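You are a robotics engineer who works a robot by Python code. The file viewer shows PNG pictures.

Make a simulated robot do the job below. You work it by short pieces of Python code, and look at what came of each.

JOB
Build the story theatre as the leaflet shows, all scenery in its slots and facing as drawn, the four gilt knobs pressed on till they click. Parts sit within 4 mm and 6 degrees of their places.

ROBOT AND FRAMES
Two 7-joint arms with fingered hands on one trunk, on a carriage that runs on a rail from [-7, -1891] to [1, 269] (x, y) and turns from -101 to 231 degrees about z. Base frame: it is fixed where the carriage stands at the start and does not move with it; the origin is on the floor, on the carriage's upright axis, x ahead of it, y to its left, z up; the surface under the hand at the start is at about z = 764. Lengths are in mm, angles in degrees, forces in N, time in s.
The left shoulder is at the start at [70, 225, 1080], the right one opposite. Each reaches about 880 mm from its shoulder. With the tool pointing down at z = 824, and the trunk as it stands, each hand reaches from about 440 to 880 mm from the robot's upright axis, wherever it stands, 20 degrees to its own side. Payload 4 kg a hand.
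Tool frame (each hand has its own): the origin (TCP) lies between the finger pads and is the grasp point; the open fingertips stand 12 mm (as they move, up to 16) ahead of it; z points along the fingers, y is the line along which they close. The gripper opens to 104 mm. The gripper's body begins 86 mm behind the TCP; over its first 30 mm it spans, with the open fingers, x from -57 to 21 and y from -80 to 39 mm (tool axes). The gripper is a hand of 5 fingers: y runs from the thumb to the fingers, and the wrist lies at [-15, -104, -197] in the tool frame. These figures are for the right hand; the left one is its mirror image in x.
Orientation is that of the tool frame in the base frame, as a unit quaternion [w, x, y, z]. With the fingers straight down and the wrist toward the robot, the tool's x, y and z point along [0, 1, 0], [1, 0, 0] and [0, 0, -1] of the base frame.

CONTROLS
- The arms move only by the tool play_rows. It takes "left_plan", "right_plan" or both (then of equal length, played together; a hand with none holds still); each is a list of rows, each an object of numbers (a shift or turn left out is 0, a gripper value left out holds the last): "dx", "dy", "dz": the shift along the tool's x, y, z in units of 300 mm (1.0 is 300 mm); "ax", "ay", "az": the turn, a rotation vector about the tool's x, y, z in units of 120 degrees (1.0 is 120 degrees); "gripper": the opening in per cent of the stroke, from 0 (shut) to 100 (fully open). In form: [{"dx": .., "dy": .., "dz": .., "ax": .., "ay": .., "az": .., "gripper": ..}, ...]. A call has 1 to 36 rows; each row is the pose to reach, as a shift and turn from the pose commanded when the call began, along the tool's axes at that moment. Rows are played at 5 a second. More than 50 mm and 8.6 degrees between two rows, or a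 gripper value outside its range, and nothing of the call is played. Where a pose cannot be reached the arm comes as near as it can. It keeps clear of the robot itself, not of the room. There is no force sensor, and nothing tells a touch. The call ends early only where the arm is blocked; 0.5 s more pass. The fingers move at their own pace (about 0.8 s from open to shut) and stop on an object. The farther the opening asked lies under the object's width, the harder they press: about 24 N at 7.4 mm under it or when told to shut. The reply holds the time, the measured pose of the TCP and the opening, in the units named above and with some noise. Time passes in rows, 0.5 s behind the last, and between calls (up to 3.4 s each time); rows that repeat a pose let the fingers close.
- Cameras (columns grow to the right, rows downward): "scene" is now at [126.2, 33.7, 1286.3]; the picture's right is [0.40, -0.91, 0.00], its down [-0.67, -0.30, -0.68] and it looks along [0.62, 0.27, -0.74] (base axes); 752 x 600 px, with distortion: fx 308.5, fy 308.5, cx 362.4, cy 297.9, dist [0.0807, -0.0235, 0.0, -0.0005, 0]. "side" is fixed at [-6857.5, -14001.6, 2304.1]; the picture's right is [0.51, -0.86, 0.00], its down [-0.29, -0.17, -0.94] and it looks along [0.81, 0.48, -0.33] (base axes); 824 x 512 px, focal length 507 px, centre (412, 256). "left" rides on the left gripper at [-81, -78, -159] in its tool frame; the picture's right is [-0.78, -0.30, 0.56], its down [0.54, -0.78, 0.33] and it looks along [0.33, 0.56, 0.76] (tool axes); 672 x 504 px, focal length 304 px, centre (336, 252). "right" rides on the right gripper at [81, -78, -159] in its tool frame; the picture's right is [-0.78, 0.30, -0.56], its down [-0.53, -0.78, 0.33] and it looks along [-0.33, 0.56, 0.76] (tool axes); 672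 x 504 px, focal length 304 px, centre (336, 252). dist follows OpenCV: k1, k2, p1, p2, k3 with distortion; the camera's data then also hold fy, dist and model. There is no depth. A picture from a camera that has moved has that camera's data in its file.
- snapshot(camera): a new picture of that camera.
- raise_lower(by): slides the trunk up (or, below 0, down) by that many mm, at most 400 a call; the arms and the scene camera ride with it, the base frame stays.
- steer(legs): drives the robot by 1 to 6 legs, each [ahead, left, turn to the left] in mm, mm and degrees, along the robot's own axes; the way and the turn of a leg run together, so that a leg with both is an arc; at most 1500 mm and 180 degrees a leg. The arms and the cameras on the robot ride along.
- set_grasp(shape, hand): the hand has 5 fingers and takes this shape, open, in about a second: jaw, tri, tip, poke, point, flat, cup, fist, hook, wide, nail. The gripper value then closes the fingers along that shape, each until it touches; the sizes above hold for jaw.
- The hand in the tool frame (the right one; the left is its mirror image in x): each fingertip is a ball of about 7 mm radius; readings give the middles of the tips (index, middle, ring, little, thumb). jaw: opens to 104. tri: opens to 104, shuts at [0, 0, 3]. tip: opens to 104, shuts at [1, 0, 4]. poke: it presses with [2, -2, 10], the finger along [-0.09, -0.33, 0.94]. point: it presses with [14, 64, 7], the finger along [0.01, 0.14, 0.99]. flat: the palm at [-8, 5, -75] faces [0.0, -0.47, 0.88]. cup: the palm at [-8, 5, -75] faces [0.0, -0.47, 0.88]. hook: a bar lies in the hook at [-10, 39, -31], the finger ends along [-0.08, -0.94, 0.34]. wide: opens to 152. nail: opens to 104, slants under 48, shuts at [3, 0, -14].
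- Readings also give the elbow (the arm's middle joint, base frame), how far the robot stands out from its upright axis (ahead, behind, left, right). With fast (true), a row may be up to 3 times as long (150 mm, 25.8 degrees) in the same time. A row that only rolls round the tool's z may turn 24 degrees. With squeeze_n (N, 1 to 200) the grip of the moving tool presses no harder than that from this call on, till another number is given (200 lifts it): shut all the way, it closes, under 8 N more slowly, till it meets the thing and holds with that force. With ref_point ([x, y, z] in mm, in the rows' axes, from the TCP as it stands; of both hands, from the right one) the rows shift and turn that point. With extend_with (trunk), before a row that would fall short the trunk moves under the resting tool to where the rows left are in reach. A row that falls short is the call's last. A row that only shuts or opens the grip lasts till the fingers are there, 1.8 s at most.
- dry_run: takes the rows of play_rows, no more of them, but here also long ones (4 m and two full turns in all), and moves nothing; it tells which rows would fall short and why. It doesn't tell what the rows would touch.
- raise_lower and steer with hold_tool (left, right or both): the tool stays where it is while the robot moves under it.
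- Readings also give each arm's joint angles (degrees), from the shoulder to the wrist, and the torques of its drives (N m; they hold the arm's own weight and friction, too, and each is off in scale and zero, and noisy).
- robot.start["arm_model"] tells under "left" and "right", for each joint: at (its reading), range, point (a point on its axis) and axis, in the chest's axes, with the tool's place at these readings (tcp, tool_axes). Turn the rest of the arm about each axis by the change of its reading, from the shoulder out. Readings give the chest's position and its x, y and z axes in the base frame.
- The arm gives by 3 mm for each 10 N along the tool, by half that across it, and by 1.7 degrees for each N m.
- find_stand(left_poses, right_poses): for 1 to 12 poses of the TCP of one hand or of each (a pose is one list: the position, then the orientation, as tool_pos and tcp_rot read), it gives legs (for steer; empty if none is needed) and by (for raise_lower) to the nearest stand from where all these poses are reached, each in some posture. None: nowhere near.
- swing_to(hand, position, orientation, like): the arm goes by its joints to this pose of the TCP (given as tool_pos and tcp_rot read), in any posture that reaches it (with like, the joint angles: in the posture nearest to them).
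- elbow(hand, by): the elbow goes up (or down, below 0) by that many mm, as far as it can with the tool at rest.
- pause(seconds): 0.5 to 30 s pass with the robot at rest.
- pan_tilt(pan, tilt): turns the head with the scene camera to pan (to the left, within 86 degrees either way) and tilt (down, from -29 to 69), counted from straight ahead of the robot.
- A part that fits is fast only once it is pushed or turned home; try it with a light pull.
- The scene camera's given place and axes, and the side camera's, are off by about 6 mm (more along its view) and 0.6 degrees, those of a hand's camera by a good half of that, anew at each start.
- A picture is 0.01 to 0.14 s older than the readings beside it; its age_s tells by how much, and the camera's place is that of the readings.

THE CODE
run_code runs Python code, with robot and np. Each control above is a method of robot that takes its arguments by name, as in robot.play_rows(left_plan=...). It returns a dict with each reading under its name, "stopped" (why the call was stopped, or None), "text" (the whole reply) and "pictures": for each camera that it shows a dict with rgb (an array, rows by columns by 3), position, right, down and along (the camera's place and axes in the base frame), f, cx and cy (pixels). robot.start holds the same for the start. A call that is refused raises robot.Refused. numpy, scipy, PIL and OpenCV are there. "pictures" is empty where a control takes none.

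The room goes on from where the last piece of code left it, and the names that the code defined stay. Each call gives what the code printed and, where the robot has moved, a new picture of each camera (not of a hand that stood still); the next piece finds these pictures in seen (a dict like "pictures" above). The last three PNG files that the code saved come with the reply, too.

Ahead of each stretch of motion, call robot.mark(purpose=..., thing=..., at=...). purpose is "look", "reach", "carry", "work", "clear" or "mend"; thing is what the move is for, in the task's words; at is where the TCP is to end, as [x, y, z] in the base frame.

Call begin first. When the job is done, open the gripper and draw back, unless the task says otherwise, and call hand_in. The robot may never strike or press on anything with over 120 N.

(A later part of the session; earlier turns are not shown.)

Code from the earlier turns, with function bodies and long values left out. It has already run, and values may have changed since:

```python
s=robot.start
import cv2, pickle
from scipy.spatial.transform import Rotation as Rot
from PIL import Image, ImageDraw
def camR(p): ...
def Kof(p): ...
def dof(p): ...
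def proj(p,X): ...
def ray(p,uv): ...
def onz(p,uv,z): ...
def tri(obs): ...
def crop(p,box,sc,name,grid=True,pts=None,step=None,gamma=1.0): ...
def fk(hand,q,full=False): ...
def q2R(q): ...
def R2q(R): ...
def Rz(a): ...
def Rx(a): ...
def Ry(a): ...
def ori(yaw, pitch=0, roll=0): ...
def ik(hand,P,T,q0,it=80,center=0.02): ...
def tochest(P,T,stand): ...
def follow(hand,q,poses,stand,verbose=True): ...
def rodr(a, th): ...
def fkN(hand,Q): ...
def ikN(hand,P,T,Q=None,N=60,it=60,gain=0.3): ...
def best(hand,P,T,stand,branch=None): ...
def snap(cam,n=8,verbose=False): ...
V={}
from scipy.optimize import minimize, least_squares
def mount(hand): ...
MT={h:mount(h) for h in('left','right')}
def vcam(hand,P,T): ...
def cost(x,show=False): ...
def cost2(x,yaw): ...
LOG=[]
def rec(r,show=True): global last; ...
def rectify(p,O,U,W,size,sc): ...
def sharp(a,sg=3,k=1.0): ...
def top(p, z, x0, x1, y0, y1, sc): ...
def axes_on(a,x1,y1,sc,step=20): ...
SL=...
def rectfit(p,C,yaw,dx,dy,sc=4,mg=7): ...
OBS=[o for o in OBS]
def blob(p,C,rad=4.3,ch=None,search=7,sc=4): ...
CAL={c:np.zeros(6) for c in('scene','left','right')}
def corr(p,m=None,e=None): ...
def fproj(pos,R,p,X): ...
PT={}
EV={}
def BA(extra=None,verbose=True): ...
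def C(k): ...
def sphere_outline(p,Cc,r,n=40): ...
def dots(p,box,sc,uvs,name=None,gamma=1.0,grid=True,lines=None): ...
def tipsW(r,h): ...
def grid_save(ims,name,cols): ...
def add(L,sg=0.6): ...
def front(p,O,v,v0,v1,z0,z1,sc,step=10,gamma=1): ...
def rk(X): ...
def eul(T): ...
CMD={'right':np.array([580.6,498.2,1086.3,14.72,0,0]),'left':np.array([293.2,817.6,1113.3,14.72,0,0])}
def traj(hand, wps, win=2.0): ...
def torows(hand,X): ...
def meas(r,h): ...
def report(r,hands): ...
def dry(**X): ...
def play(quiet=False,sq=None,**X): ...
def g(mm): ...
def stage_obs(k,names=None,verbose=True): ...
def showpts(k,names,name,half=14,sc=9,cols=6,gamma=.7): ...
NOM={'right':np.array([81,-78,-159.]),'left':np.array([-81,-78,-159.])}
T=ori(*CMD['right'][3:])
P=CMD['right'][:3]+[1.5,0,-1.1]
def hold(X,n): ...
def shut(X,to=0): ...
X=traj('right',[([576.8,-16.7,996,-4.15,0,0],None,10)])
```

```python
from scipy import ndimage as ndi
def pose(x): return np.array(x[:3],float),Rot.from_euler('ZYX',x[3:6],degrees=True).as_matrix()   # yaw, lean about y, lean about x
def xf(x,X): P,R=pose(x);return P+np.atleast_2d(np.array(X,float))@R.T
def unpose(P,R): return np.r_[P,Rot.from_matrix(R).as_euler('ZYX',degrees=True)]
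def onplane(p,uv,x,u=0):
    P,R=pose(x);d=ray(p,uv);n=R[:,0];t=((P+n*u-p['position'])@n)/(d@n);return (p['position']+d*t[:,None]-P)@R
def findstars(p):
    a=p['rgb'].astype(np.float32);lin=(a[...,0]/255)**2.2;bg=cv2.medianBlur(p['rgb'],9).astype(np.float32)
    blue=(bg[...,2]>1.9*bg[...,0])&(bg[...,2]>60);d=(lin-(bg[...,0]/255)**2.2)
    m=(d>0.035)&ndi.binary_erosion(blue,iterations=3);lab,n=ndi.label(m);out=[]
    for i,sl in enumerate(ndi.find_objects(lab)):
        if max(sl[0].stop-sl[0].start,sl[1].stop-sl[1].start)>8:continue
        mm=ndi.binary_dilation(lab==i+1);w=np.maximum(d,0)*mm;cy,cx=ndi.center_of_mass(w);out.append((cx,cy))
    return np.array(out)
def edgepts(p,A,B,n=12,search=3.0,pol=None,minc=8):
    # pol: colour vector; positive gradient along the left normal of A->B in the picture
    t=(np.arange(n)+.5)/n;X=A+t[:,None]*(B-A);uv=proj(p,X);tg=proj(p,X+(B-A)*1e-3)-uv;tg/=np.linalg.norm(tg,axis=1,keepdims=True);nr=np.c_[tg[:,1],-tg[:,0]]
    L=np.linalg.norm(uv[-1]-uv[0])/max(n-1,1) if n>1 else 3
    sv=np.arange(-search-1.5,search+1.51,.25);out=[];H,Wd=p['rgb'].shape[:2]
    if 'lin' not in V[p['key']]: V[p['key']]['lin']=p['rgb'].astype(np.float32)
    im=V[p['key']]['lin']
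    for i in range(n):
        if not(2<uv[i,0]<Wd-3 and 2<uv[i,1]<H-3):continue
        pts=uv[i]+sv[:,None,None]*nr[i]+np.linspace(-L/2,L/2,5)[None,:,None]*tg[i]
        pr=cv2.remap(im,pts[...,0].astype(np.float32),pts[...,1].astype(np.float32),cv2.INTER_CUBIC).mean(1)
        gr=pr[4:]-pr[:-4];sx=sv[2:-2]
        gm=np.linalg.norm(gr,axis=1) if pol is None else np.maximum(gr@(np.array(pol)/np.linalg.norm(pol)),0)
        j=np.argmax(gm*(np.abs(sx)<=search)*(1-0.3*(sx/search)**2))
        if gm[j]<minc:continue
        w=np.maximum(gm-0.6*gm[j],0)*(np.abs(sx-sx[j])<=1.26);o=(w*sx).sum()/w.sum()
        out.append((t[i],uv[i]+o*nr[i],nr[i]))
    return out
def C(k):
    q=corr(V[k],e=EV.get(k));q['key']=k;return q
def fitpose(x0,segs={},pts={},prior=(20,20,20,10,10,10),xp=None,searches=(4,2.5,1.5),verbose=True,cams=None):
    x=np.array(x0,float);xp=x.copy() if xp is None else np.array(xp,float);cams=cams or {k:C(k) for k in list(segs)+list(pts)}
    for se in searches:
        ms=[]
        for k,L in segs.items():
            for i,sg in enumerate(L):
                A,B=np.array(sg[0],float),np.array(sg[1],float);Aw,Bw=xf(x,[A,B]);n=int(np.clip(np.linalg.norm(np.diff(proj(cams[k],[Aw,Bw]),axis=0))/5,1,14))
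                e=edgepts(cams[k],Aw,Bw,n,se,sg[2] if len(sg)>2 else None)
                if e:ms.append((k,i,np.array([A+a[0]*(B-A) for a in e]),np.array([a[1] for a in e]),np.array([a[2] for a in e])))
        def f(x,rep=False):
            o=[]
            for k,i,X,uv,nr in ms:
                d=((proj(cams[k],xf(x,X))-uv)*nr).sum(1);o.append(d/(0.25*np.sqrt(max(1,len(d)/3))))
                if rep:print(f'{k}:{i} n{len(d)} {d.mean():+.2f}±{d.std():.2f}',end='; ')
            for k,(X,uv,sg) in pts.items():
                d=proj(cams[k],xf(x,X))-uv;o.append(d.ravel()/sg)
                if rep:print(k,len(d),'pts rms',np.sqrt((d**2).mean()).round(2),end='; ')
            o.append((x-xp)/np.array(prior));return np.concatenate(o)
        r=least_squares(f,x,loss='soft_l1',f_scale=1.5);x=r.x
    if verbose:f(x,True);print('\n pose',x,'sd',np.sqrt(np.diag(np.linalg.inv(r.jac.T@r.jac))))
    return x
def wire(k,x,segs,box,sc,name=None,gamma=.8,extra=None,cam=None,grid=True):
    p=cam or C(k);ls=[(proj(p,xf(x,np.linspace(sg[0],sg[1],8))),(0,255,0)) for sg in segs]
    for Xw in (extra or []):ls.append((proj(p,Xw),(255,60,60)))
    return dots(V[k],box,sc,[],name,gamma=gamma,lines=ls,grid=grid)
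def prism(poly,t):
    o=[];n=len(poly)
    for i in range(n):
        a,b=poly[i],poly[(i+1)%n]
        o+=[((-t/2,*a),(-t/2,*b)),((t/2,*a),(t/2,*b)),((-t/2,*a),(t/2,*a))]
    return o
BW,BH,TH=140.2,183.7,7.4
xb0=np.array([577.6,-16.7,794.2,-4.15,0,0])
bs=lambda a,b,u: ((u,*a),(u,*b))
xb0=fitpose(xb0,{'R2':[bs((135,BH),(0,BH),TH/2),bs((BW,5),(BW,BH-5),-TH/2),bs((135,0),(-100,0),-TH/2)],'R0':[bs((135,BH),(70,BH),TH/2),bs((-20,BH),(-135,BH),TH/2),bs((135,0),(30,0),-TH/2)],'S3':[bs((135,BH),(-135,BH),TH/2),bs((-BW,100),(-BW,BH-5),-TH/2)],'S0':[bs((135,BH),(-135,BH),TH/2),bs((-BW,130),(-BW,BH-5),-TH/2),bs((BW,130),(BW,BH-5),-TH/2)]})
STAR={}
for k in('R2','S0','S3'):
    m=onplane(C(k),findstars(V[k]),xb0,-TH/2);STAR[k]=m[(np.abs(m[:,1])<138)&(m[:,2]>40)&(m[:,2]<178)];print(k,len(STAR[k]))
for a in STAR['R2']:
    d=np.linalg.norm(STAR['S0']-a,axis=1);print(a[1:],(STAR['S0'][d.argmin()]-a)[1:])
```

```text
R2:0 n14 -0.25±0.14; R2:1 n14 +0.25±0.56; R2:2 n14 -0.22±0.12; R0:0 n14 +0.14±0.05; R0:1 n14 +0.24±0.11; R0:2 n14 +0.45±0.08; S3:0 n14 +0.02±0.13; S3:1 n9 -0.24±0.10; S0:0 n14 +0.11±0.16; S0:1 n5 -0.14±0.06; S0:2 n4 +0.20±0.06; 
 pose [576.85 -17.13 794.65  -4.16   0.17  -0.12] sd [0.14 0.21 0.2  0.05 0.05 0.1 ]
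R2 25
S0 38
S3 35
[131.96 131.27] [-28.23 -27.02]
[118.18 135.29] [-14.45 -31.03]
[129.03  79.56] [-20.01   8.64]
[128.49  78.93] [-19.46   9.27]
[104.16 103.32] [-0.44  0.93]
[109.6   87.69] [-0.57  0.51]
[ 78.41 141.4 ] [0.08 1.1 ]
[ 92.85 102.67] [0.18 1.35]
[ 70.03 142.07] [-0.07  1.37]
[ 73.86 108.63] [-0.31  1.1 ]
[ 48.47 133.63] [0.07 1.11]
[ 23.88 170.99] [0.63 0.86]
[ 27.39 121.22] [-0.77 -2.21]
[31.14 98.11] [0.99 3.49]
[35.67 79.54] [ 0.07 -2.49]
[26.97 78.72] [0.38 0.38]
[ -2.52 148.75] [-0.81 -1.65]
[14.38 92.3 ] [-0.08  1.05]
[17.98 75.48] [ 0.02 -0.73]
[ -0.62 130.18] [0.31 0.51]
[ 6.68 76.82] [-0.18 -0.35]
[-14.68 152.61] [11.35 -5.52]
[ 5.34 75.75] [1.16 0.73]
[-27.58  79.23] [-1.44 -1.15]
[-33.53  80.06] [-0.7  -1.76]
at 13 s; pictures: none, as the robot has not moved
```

```python
SM=[a for a in STAR['R2'] if np.linalg.norm(STAR['S0']-a,axis=1).min()<1.5 or a[2]>130 and a[1]>100]
SM+=[(a+STAR['S3'][np.linalg.norm(STAR['S3']-a,axis=1).argmin()])/2-[0,0,.7] for a in STAR['S0'] if a[1]<-30 and np.linalg.norm(STAR['S3']-a,axis=1).min()<2.5]
SM=np.array(SM);print(len(SM))
def starpts(k,x,tol=4,cam=None):
    p=cam or C(k);f=findstars(V[k]);uv=proj(p,xf(x,SM));D=np.linalg.norm(uv[:,None]-f[None],axis=2);j=D.argmin(1);ok=(D.min(1)<tol)&(D.argmin(0)[j]==np.arange(len(SM)))
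    return SM[ok],f[j[ok]],0.35
add(stage_obs('S5',verbose=False),0.2);BA(verbose=False)
man={'R4':(np.array([(TH/2,BW,BH),(-TH/2,BW,BH),(-TH/2,BW,0)]),np.array([(112,114),(98,123.5),(105,263.5)]),1.),'S5':(np.array([(TH/2,BW,BH),(-TH/2,-BW,BH),(-TH/2,-BW,0)]),np.array([(476,189.5),(683,205.5),(605,293.7)]),1.)}
x=fitpose(xb0+[0,0,44,-3,0,0],pts=man)
segR=[bs((135,BH),(20,BH),TH/2),bs((BW,5),(BW,BH-5),-TH/2),bs((135,0),(-135,0),-TH/2)]
segS=[bs((135,BH),(-135,BH),TH/2),bs((-BW,5),(-BW,BH-5),-TH/2)]
for i in range(2):x=fitpose(x,{'R4':segR,'S5':segS},{k:starpts(k,x,3) for k in('R4','S5')})
xb1=x
def inhand(x,k,hand='right'):
    # piece pose in the camera frame of picture k
    p=C(k);Rc=camR(p);P,R=pose(x);return Rc.T@(P-p['position']),Rc.T@R
def fromhand(ih,k):
    p=C(k);Rc=camR(p);return unpose(p['position']+Rc@ih[0],Rc@ih[1])
ihb=inhand(xb1,'R4')
P,R=pose(xb1)
a=rectify(C('S5'),xf(xb1,(-TH/2,90,20))[0],-R[:,1],-R[:,2],(180,70),8);Image.fromarray(a).save('a.png')
```

```text
32
R4 3 pts rms 0.26; S5 3 pts rms 0.41; 
 pose [576.03 -13.24 839.84  -6.83   0.21   0.52] sd [1.02 0.49 0.77 0.38 0.3  0.26]
R4:0 n14 +0.14±0.32; R4:1 n14 +0.46±0.65; R4:2 n14 +0.08±0.12; S5:0 n13 +0.45±0.20; S5:1 n14 +0.19±0.31; R4 27 pts rms 0.42; S5 29 pts rms 0.71; 
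 pose [576.17 -13.2  840.51  -6.91   0.23   0.41] sd [0.11 0.12 0.1  0.04 0.05 0.07]
R4:0 n14 +0.15±0.32; R4:1 n14 +0.46±0.65; R4:2 n14 +0.08±0.12; S5:0 n13 +0.46±0.20; S5:1 n14 +0.19±0.31; R4 27 pts rms 0.43; S5 30 pts rms 0.73; 
 pose [576.17 -13.2  840.53  -6.9    0.22   0.41] sd [0.11 0.12 0.1  0.04 0.05 0.07]
at 13 s; pictures: a.png
```

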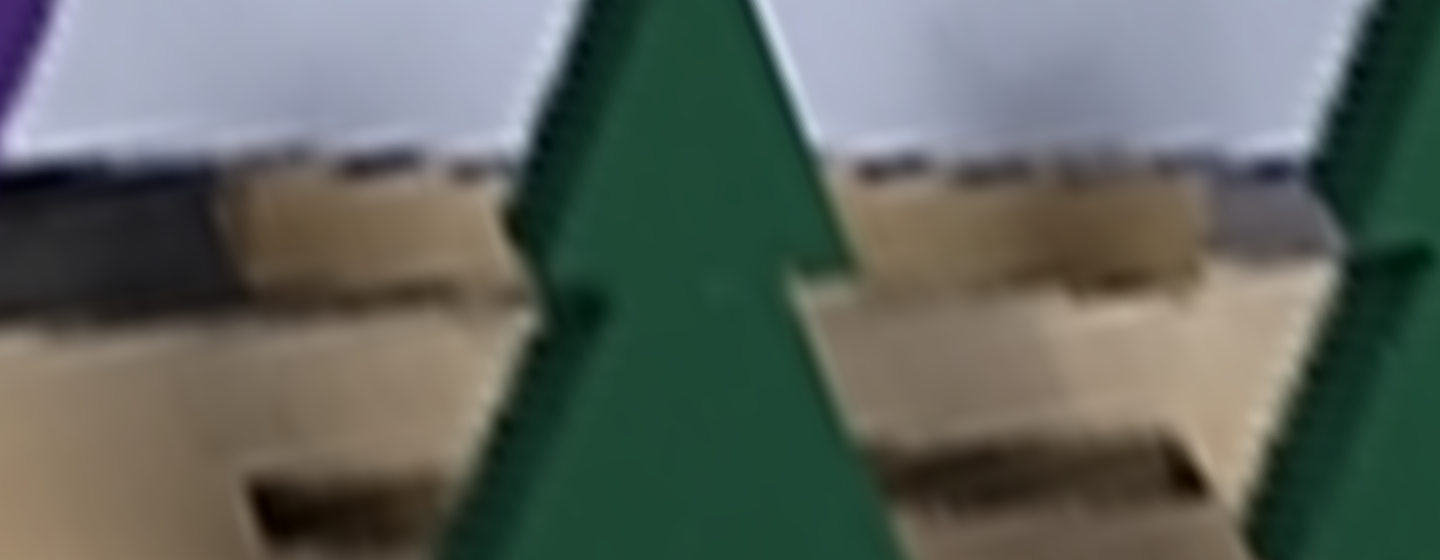

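```python
def target_cmd(hand,xnow,xgoal,base=None):
    c=CMD[hand] if base is None else base;P,R=pose(xnow);Pg,Rg=pose(xgoal);D=Rg@R.T
    Pn=Pg+D@(c[:3]-P);e=eul(D@ori(*c[3:]));dy=xgoal[3]-xnow[3]
    e[0]=c[3]+dy+(e[0]-c[3]-dy+180)%360-180
    return np.r_[Pn,e]
d=PT['st_BL']-PT['st_BR']+PT['st_FL']-PT['st_FR'];SY=-np.degrees(np.arctan2(d[0],d[1]));print(SY)
for n in SL:print(n,PT['st_'+n],Rz(SY).T@(PT['st_'+n]-(PT['st_BL']+PT['st_BR']+PT['st_FL']+PT['st_FR'])/4))
def slot(n,dz=0,flip=0): return np.r_[PT['st_'+n]+[0,0,dz],SY+flip,0,0]
c=target_cmd('right',xb1,slot('back',23));print(c)
X=traj('right',[(c+[0,0,28,0,0,0],None,40),(c,None,12)],win=3)
r=dry(right=X)
r=play(right=X)
V['R5']=snap('right');V['S6']=snap('scene')
```

```text
-3.341361910800898
BL [575.74 543.64 798.17] [ 88.01 158.09  -0.01]
BR [557.19 228.21 798.17] [  87.88 -157.89   -0.01]
FL [399.99 553.54 798.19] [-88.01 157.72   0.01]
FR [381.72 238.41 798.18] [ -87.88 -157.93    0.  ]
back [566.47 385.85 798.19] [87.96  0.03  0.01]
treeL [528.96 466.16 798.2 ] [45.83 78.01  0.02]
house [524.16 383.08 798.18] [45.88 -5.2   0.  ]
treeR [519.37 300.56 798.2 ] [ 45.91 -87.87   0.02]
moose [481.51 440.92 798.19] [-0.07 50.06  0.01]
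fox [431.72 341.49 798.18] [-43.98 -52.11   0.  ]
curtL [397.9  517.73 798.19] [-88.01 121.86   0.01]
curtR [383.72 274.2  798.19] [ -87.98 -122.08    0.01]
[566.78 383.55 976.68  -0.59   0.2   -0.42]
16 rows: every row is in reach
right fingertips at the last pose, as now bent (base frame): [[575.0, 392.0, 972.0], [574.0, 374.0, 972.0], [561.0, 359.0, 1041.0], [561.0, 347.0, 1046.0], [557.0, 384.0, 973.0]]
right t 17.0 cmd [566.78 383.55 976.68  -0.59   0.2   -0.42] 
  meas-cmd [ 1.02 -0.55 -1.58 -0.06 -0.04 -0.07] open 0.0 q [98.9, 20.0, -84.9, 97.8, -118.1, 98.3, -91.2] 
  tq [18.45, 1.17, 7.4, -0.79, -1.2, -0.14, 0.16] chest z 1079.5 elbow [462.8, 53.2, 1132.6] 
  tips [[9.9, 7.4, 3.8], [-6.8, 6.9, 4.0], [-24.3, -3.7, -64.8], [-36.4, -4.9, -70.1], [1.4, -9.8, 2.5]]
at 17 s; pictures: scene, right, side
```

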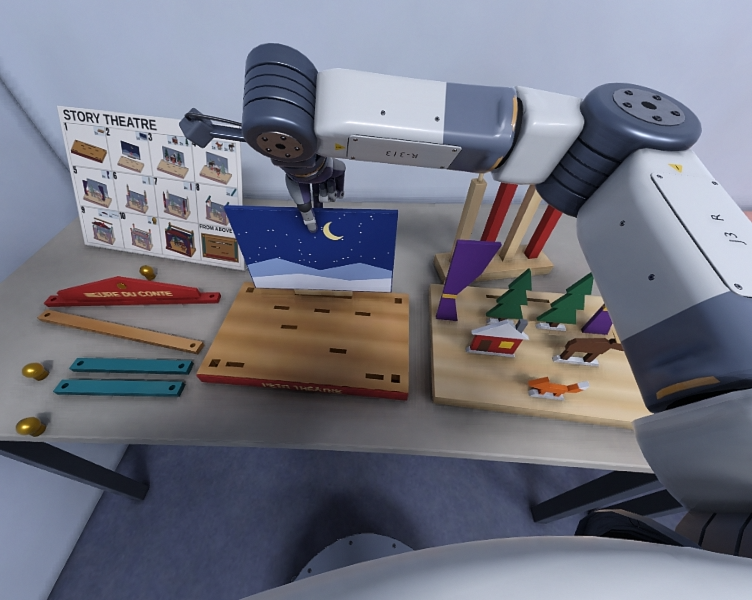

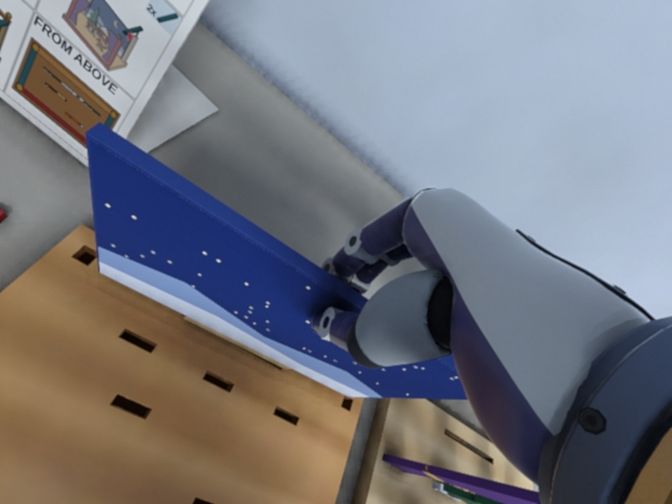

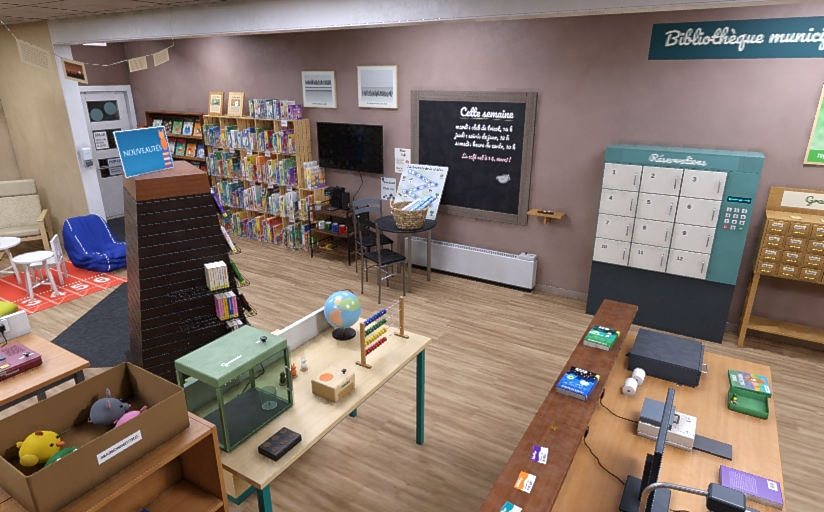

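```python
add(stage_obs('R5',['treeL','house','treeR','moose']),0.2);add(stage_obs('S6',[n for n in SL if n!='back'],verbose=False),0.2)
BA()
def fitback(kr,ks,x0):
    x=x0
    for tol in(6,4,2.5):x=fitpose(x,pts={k:starpts(k,x,tol) for k in(kr,ks)},verbose=False,searches=(1,))
    segS=[bs((135,BH),(30,BH),TH/2),bs((-30,BH),(-135,BH),TH/2),bs((-BW,5),(-BW,BH-5),-TH/2),bs((BW,5),(BW,BH-5),-TH/2)]
    return fitpose(x,{kr:segR,ks:segS},{k:starpts(k,x,2) for k in(kr,ks)},searches=(2,1.5))
ih3=inhand(xb0,'R3')
xb2=fitback('R5','S6',fromhand(ih3,'R5'));print('goal',slot('back',23))
print(np.abs(seen['right']['rgb'].astype(float)-V['R5']['rgb'])[120:280,80:300].mean())
V['R5b']=snap('right');print(np.abs(V['R5b']['rgb'].astype(float)-V['R5']['rgb'])[120:280,80:300].mean(),V['R5b']['position']-V['R5']['position'])
grid_save([crop(V['R5'],(160,290,310,390),5,None,gamma=.8),crop(V['R5b'],(160,290,310,390),5,None,gamma=.8)],'a.png',2)
crop(V['S6'],(280,275,370,310),14,'b.png',gamma=.8)
```

```text
R5 treeL [-0.11  0.22] 7.2 29.9
R5 house [-0.28  0.44] 6.7 30.3
R5 treeR [0.13 0.01] 7.4 30.0
R5 moose [0.18 0.11] 8.0 30.3
scene [ 3.47  2.18  1.7  -0.35 -0.26  0.3 ] +- [0.94 1.49 1.67 0.08 0.07 0.07]
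left [-0.86  2.99 -4.12 -0.2   0.31 -0.15] +- [1.38 1.3  1.79 0.11 0.11 0.09]
right [ 0.95  0.6   1.72  0.12 -0.16 -0.11] +- [1.45 1.25 1.79 0.13 0.12 0.09]
L0 20 rms 0.22 [-0.24 -0.05  0.1  -0.02  0.02 -0.01] []
L1 12 rms 0.25 [ 0.06  0.15 -0.06  0.   -0.    0.02] []
R0 11 rms 0.21 [-0.23 -0.54  0.21 -0.08  0.03 -0.01] []
R1 12 rms 0.25 [ 0.08  0.08 -0.14  0.03 -0.01  0.04] []
R2 8 rms 0.21 [ 0.19  0.46 -0.15  0.05 -0.02 -0.01] []
R5 4 rms 0.13 [-0.01 -0.08  0.07  0.   -0.   -0.01] []
S0 35 rms 0.16 [-0.09 -0.05 -0.01 -0.01 -0.   -0.02] []
S1 29 rms 0.31 [ 0.15 -0.21 -0.09 -0.05 -0.01 -0.01] []
S2 20 rms 0.08 [ 0.04  0.07 -0.01  0.02 -0.01  0.  ] []
S3 33 rms 0.15 [ 0.05  0.03  0.03  0.02 -0.    0.02] []
S5 12 rms 0.08 [-0.06  0.02  0.09  0.01 -0.    0.01] []
S6 11 rms 0.07 [ 0.06  0.1  -0.04  0.02  0.   -0.  ] []
sd of st_house [1.21 1.1  2.08]
R5:0 n14 -0.06±0.09; R5:1 n14 +0.11±0.56; R5:2 n14 +0.12±0.21; S6:0 n12 +0.55±0.12; S6:1 n13 +0.74±0.20; S6:2 n14 -0.45±0.50; S6:3 n14 +0.31±0.34; R5 25 pts rms 0.35; S6 31 pts rms 0.23; 
 pose [564.72 383.03 821.02  -0.86   0.85  -0.66] sd [0.11 0.11 0.1  0.04 0.05 0.06]
goal [566.47 385.92 821.04  -3.34   0.     0.  ]
2.0644223484848485
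3.454905303030303 [0. 0. 0.]
at 17 s; pictures: a.png, b.png
```

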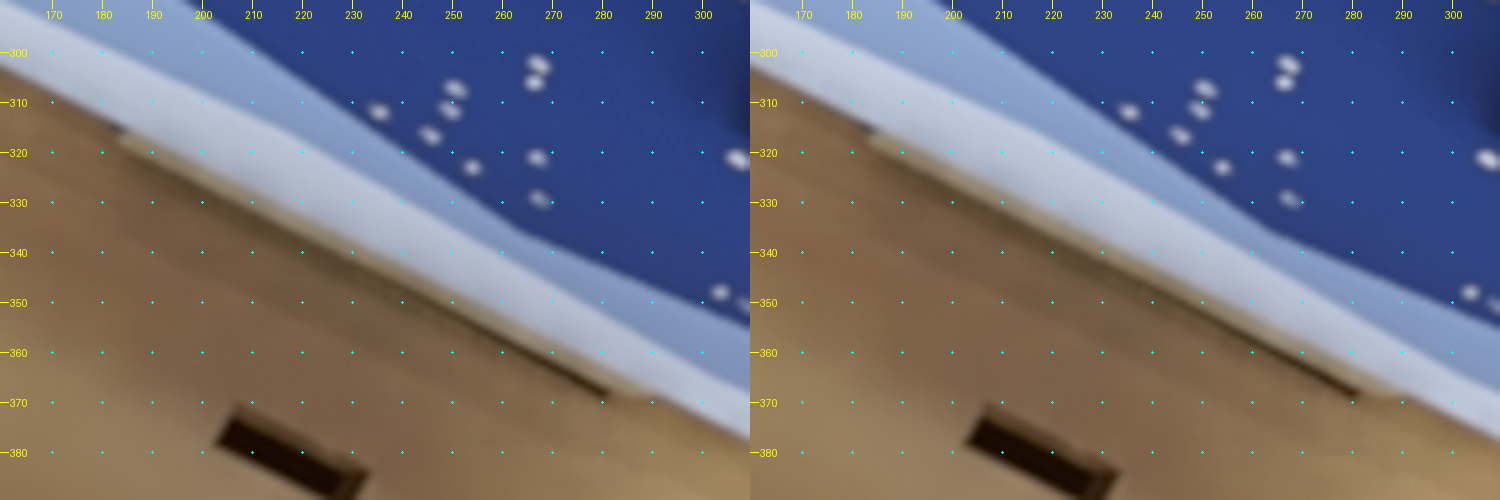

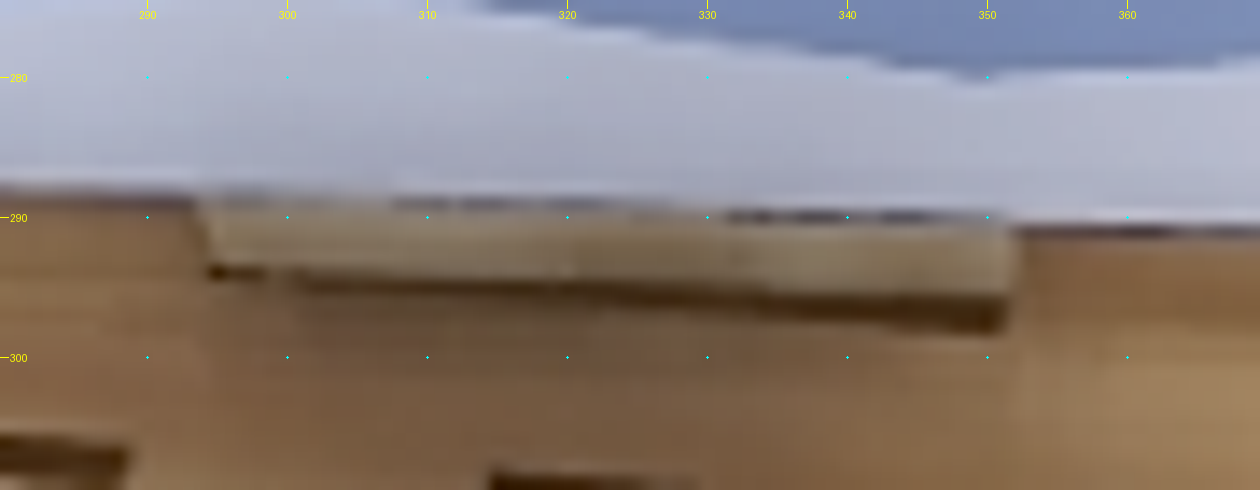

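```python
print(onplane(C('S6'),[(295,293.5),(320,294.4),(350,295.8),(293.3,289),(352.3,291)],xb2,-TH/2))
c=target_cmd('right',xb2,slot('back',21.5));print(c)
r=play(right=traj('right',[(c,None,3,1.5)]))
V['R6']=snap('right');V['S7']=snap('scene')
add(stage_obs('R6',['treeL','house','treeR','moose']),0.2);add(stage_obs('S7',[n for n in SL if n!='back'],verbose=False),0.2)
def locate(k,verbose=True):
    # refine only this picture's own pose noise from known points
    L=[o for o in OBS if o[0]==k and o[1] in PT];X=np.array([PT[o[1]] for o in L]);uv=np.array([o[2] for o in L]);sg=np.array([o[3] for o in L])
    f=lambda e:np.r_[((proj(corr(V[k],e=e),X)-uv)/sg[:,None]).ravel(),e/np.array([.5,.5,.5,.07,.07,.07])]
    r=least_squares(f,np.zeros(6),loss='soft_l1',f_scale=2);EV[k]=r.x
    if verbose:print(k,'e',r.x,'rms px',np.sqrt(((proj(C(k),X)-uv)**2).mean()).round(2))
locate('R6');locate('S7')
xb3=fitback('R6','S7',fromhand(inhand(xb2,'R5'),'R6'));print('goal',slot('back',21.5))
```

```text
[[ -3.7   60.37 -15.5 ]
 [ -3.7    7.84 -15.7 ]
 [ -3.7  -54.92 -16.93]
 [ -3.7   61.45  -2.06]
 [ -3.7  -60.34  -2.25]]
[566.12 384.7  975.21  -3.08   1.06   0.24]
right t 18.1 cmd [566.12 384.7  975.21  -3.08   1.06   0.24] 
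  meas-cmd [ 0.68 -0.5  -1.31  0.24 -0.18  0.03] open 0.0 q [98.8, 19.6, -85.2, 98.3, -118.9, 99.3, -88.2] 
  tq [18.33, 0.18, 7.78, -0.69, -1.14, 0.11, 0.12] chest z 1079.6 elbow [463.4, 52.7, 1130.5] 
  tips [[9.9, 7.4, 3.8], [-6.8, 6.9, 4.0], [-24.3, -3.7, -64.8], [-36.4, -4.9, -70.1], [1.4, -9.8, 2.5]]
R6 treeL [-1.04 -0.02] 7.3 30.0
R6 house [-1.43  0.12] 6.7 30.2
R6 treeR [-1.38 -0.2 ] 7.4 30.0
R6 moose [-0.95  0.09] 7.9 30.0
R6 e [ 0.65 -0.05  0.02  0.   -0.07  0.08] rms px 0.15
S7 e [ 0.04  0.03  0.03  0.02 -0.   -0.  ] rms px 0.07
R6:0 n14 +0.03±0.08; R6:1 n14 +0.15±0.61; R6:2 n14 +0.07±0.27; S7:0 n12 +0.27±0.14; S7:1 n13 +0.68±0.16; S7:2 n14 -0.52±0.59; S7:3 n14 +0.30±0.27; R6 26 pts rms 0.32; S7 31 pts rms 0.26; 
 pose [565.46 385.57 819.09  -3.39   0.12  -0.11] sd [0.11 0.11 0.1  0.04 0.05 0.06]
goal [566.47 385.92 819.54  -3.34   0.     0.  ]
at 18 s; pictures: scene, side
```

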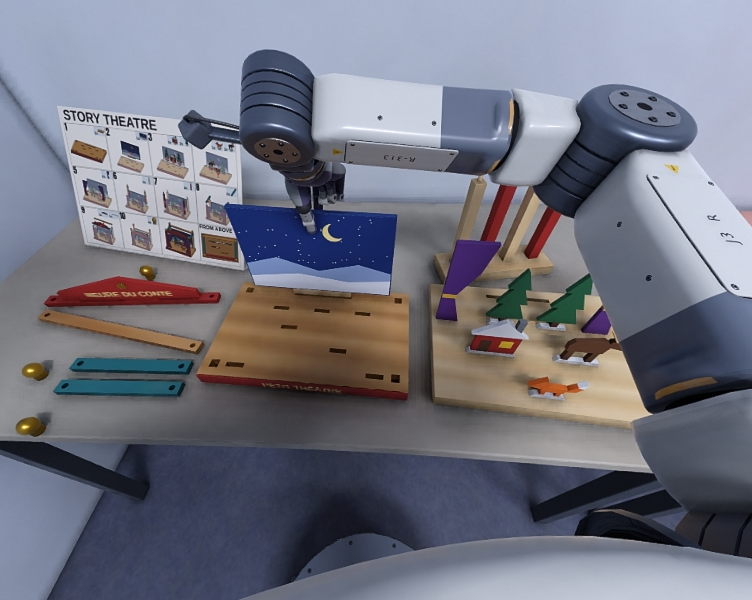

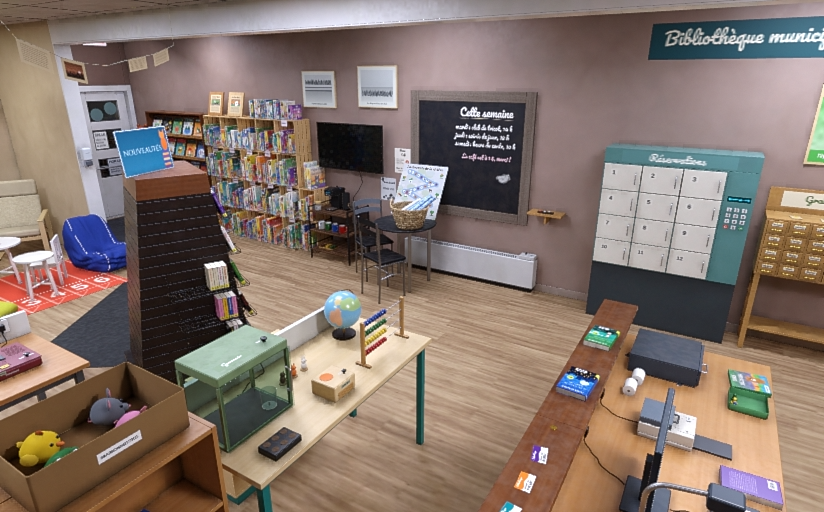

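```python
robot.mark(purpose='work',thing='backdrop',at=[567,385,953])
c1=target_cmd('right',xb3,slot('back',20));c2=target_cmd('right',xb3,slot('back',11))
r=play(right=traj('right',[(c1,None,2,1),(c2,None,3)],win=1.5))
NV=[7]
def look(names=None,snames=None,hand='right',verbose=False):
    NV[0]+=1;kr=hand[0].upper()+'_%d'%NV[0];ks='S_%d'%NV[0];V[kr]=snap(hand,6);V[ks]=snap('scene',6);V[kr]['cmd']=CMD[hand].copy();V[kr]['log']=len(LOG)-1
    if names:add(stage_obs(kr,names,verbose),0.2);locate(kr)
    if snames:add(stage_obs(ks,snames,verbose),0.2);locate(ks)
    return kr,ks
kr,ks=look(['treeL','house','treeR','moose'],[n for n in SL if n!='back'])
xb4=fitback(kr,ks,fromhand(inhand(xb3,'R6'),kr));print('goal',slot('back',11))
grid_save([crop(V[kr],(160,290,310,390),5,None,gamma=.8),crop(V[ks],(280,270,370,330),8,None,gamma=.8)],'a.png',2)
```

```text
right t 19.6 cmd [566.79 384.78 965.16  -3.03   1.18   0.34] 
  meas-cmd [-1.39 -0.88  5.24  0.1   0.18  0.42] open 0.0 q [98.4, 19.8, -85.5, 98.7, -119.6, 98.7, -87.7] 
  tq [12.25, 0.09, 3.73, -0.16, 0.42, -0.24, 0.0] chest z 1079.3 elbow [461.4, 55.7, 1126.8] 
  tips [[9.9, 7.4, 3.8], [-10.4, 6.1, 3.7], [-24.3, -3.7, -64.8], [-36.4, -4.9, -70.1], [1.4, -9.8, 2.5]]
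R_8 e [ 0.43 -0.98  0.71 -0.13 -0.06  0.04] rms px 0.16
S_8 e [-0.04 -0.   -0.03  0.03  0.   -0.02] rms px 0.08
R_8:0 n14 +0.22±0.07; R_8:1 n14 +0.32±0.52; R_8:2 n14 +0.22±0.24; S_8:0 n12 +0.03±0.18; S_8:1 n12 +0.52±0.11; S_8:2 n14 -0.25±0.64; S_8:3 n14 +0.32±0.34; R_8 25 pts rms 0.29; S_8 31 pts rms 0.4; 
 pose [564.39 384.63 816.32  -7.83   0.33  -0.38] sd [0.12 0.11 0.1  0.04 0.05 0.06]
goal [566.47 385.92 809.04  -3.34   0.     0.  ]
at 20 s; pictures: scene, side, a.png
```

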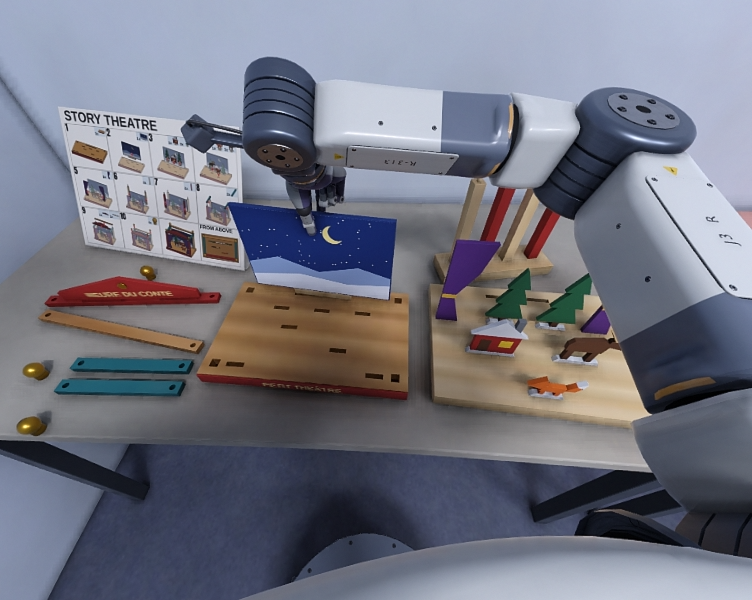

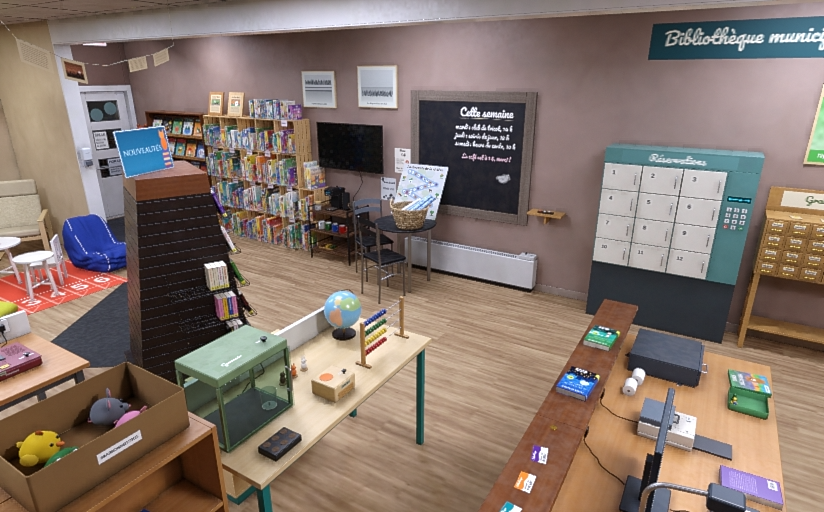

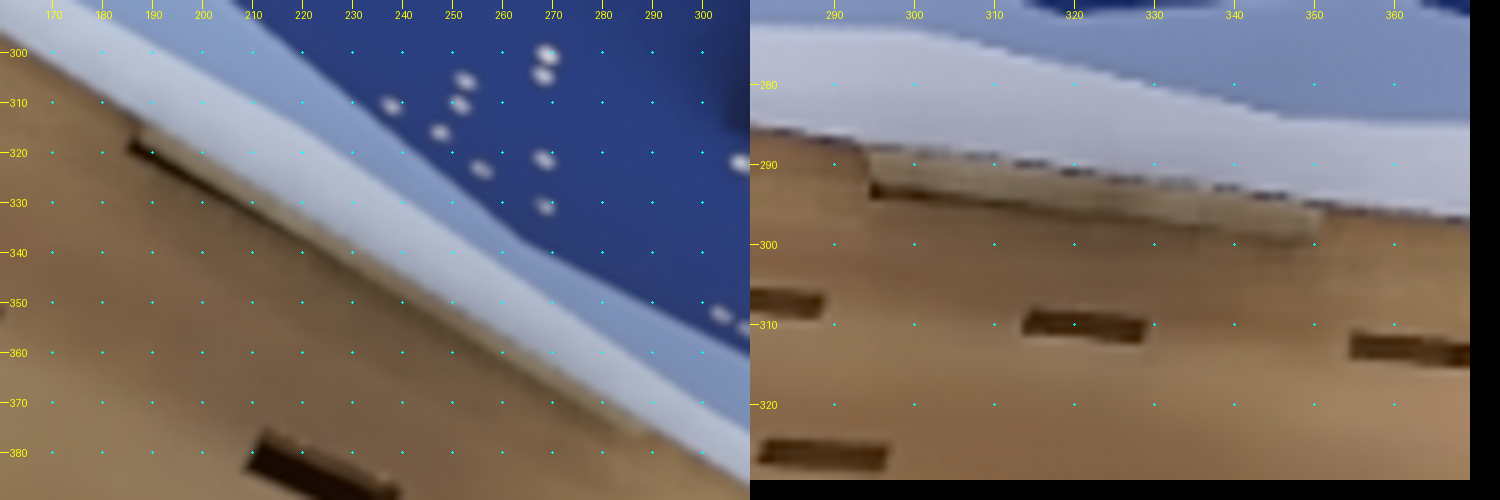

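```python
robot.mark(purpose='mend',thing='backdrop',at=[567,385,975])
c=CMD['right']+[0,0,10,0,0,0]
r=play(right=traj('right',[(c,None,4)],win=1.5))
kr,ks=look(['treeL','house','treeR','moose'],[n for n in SL if n!='back'])
xb5=fitback(kr,ks,(fromhand(inhand(xb3,'R6'),kr)+fromhand(inhand(xb4,'R_8'),kr))/2);print('goal',slot('back',21))
def toolof(k,hand='right'):
    p=C(k);T=camR(p)@(MT[hand][1]@Rot.from_rotvec(np.radians(CAL[hand][3:])).as_matrix()).T
    return np.r_[p['position']-T@(NOM[hand]+MT[hand][1]@CAL[hand][:3]),eul(T)]
for k in('R5','R6','R_8',kr):print(k,toolof(k))
```

```text
right t 20.8 cmd [566.79 384.78 975.16  -3.03   1.18   0.34] 
  meas-cmd [ 0.11 -1.18 -0.96  0.18 -0.06  0.17] open 0.3 q [98.9, 19.8, -85.2, 98.4, -118.9, 99.2, -88.1] 
  tq [19.19, -0.02, 8.02, -0.79, -1.05, 0.01, 0.0] chest z 1078.1 elbow [464.1, 54.5, 1128.9] 
  tips [[7.2, 8.9, 3.2], [-10.7, 6.0, 2.6], [-24.3, -3.7, -64.8], [-36.4, -4.9, -70.1], [1.4, -9.8, 2.5]]
R_9 e [ 0.57  0.23 -0.39  0.06 -0.06  0.  ] rms px 0.1
S_9 e [ 0.02  0.05 -0.01  0.02 -0.   -0.01] rms px 0.06
R_9:0 n14 +0.07±0.08; R_9:1 n14 +0.06±0.42; R_9:2 n14 +0.14±0.23; S_9:0 n11 +0.36±0.07; S_9:1 n13 +0.69±0.12; S_9:2 n14 +0.33±0.56; S_9:3 n14 +0.41±0.31; R_9 25 pts rms 0.33; S_9 31 pts rms 0.28; 
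 pose [564.22 378.28 820.15 -12.76   0.14  -2.4 ] sd [0.12 0.1  0.1  0.04 0.05 0.06]
goal [566.47 385.92 819.04  -3.34   0.     0.  ]
R5 [567.67 382.81 976.57  -0.63   0.14  -0.56]
R6 [566.42 383.78 974.45  -2.99   0.83   0.15]
R_8 [566.25 383.69 970.99  -3.01   1.26   0.55]
R_9 [566.4  383.33 975.5   -2.94   1.03   0.38]
at 21 s; pictures: scene, right, side
```

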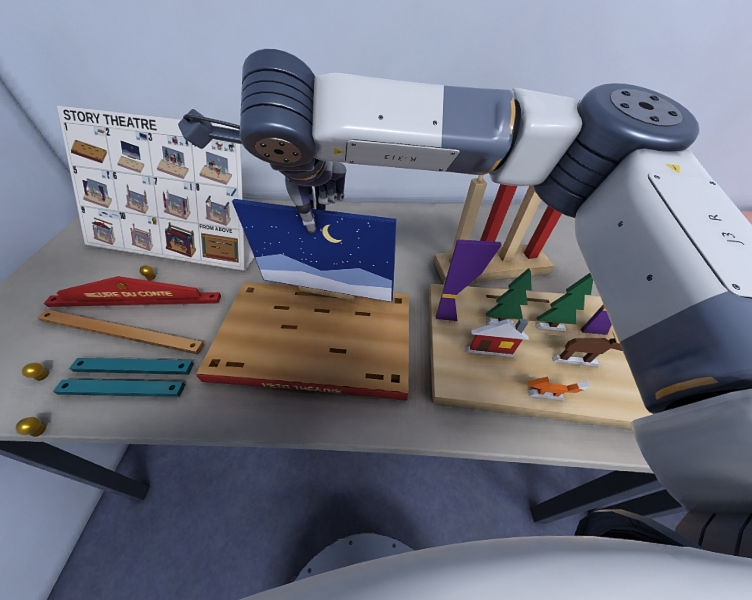

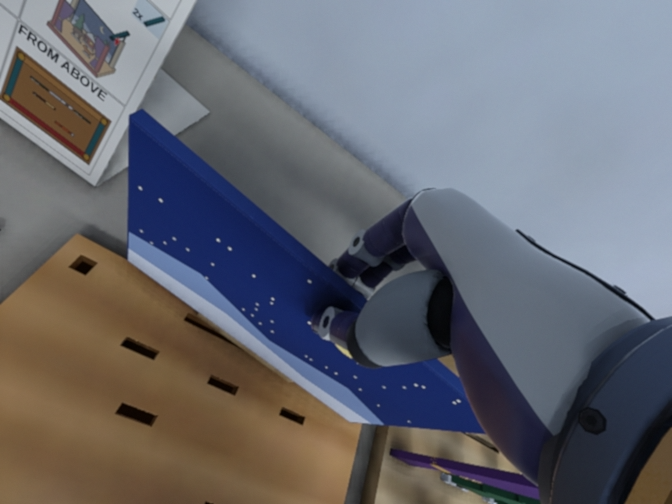

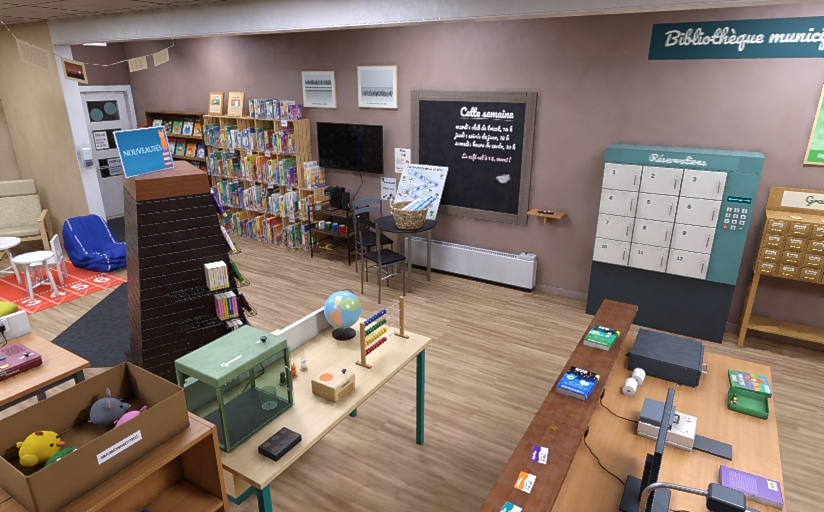

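```python
grid_save([crop(V[k],(290,200,430,360),4.2,None,gamma=.6) for k in('R3','R4','R5','R6','R_8','R_9')],'a.png',3)
grid_save([crop(V[k],(275,160,355,245),6.5,None,gamma=.6) for k in('S7','S_8','S_9')],'b.png',3)
for l in LOG[2:]:print(l['time_s'],l['right_opening'],l['right_fingertips'])
print(LOG[-1]['text'])
```

```text
4.8 102.1 [[8.0, 57.2, 3.3], [-9.0, 59.0, 3.6], [-25.2, -8.4, -51.7], [-37.0, -9.7, -55.9], [0.2, -58.8, 0.8]]
8.3 43.9 [[8.1, 29.5, 4.7], [-8.9, 28.7, 4.5], [-25.1, -7.7, -55.2], [-36.5, -8.0, -60.8], [-0.3, -29.4, 3.0]]
11.6 0.0 [[8.9, 8.1, 4.0], [-5.9, 7.3, 3.9], [-25.5, -6.7, -61.1], [-36.4, -7.9, -66.9], [1.4, -9.8, 2.5]]
13.5 0.4 [[8.6, 8.4, 3.8], [-8.9, 7.0, 3.4], [-24.7, -5.2, -65.0], [-36.4, -4.9, -70.1], [1.4, -9.8, 2.5]]
17.0 0.0 [[9.9, 7.4, 3.8], [-6.8, 6.9, 4.0], [-24.3, -3.7, -64.8], [-36.4, -4.9, -70.1], [1.4, -9.8, 2.5]]
18.1 0.0 [[9.9, 7.4, 3.8], [-6.8, 6.9, 4.0], [-24.3, -3.7, -64.8], [-36.4, -4.9, -70.1], [1.4, -9.8, 2.5]]
19.6 0.0 [[9.9, 7.4, 3.8], [-10.4, 6.1, 3.7], [-24.3, -3.7, -64.8], [-36.4, -4.9, -70.1], [1.4, -9.8, 2.5]]
20.8 0.3 [[7.2, 8.9, 3.2], [-10.7, 6.0, 2.6], [-24.3, -3.7, -64.8], [-36.4, -4.9, -70.1], [1.4, -9.8, 2.5]]
time_s: 20.8
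left_tool_pos: [293.8, 816.0, 1113.2]
left_tcp_rot: [0.001, 0.611, 0.792, 0.0]
left_opening: 103.7
left_shape: jaw
left_fingertips: [[-6.0, 57.7, 3.0], [10.8, 58.8, 4.1], [27.6, 60.2, 0.3], [43.3, 57.0, -19.1], [0.1, -59.2, 1.9]]
left_joint angles: [10.2, 94.2, 30.0, 107.7, 94.5, -91.8, 19.7]
left_joint torques: [6.24, 14.04, 5.7, -0.44, -0.47, 0.58, 0.1]
left_elbow: [-64.0, 833.9, 1117.6]
right_tool_pos: [566.9, 383.6, 974.2]
right_tcp_rot: [0.004, 0.724, 0.689, 0.01]
right_opening: 0.3
right_shape: tri
right_fingertips: [[7.2, 8.9, 3.2], [-10.7, 6.0, 2.6], [-24.3, -3.7, -64.8], [-36.4, -4.9, -70.1], [1.4, -9.8, 2.5]]
right_joint angles: [98.9, 19.8, -85.2, 98.4, -118.9, 99.2, -88.1]
right_joint torques: [19.19, -0.02, 8.02, -0.79, -1.05, 0.01, 0.0]
right_elbow: [464.1, 54.5, 1128.9]
right joints allow a turn about the tool's z of: [110.0, -70.0]
trunk travel left (down, up): [-575.0, 365.0]
robot x, y, heading: [0.6, 263.2, 14.8]
stands out: [621.0, 735.0, 627.0, 2328.0]
chest position: [0.3, 265.4, 1078.1]
chest axes: [[0.9671, 0.2545, -0.0002], [-0.2545, 0.9671, 0.0], [0.0002, 0.0, 1.0]]
head pan, tilt: [-12.0, 48.0]
at 21 s; pictures: a.png, b.png
```

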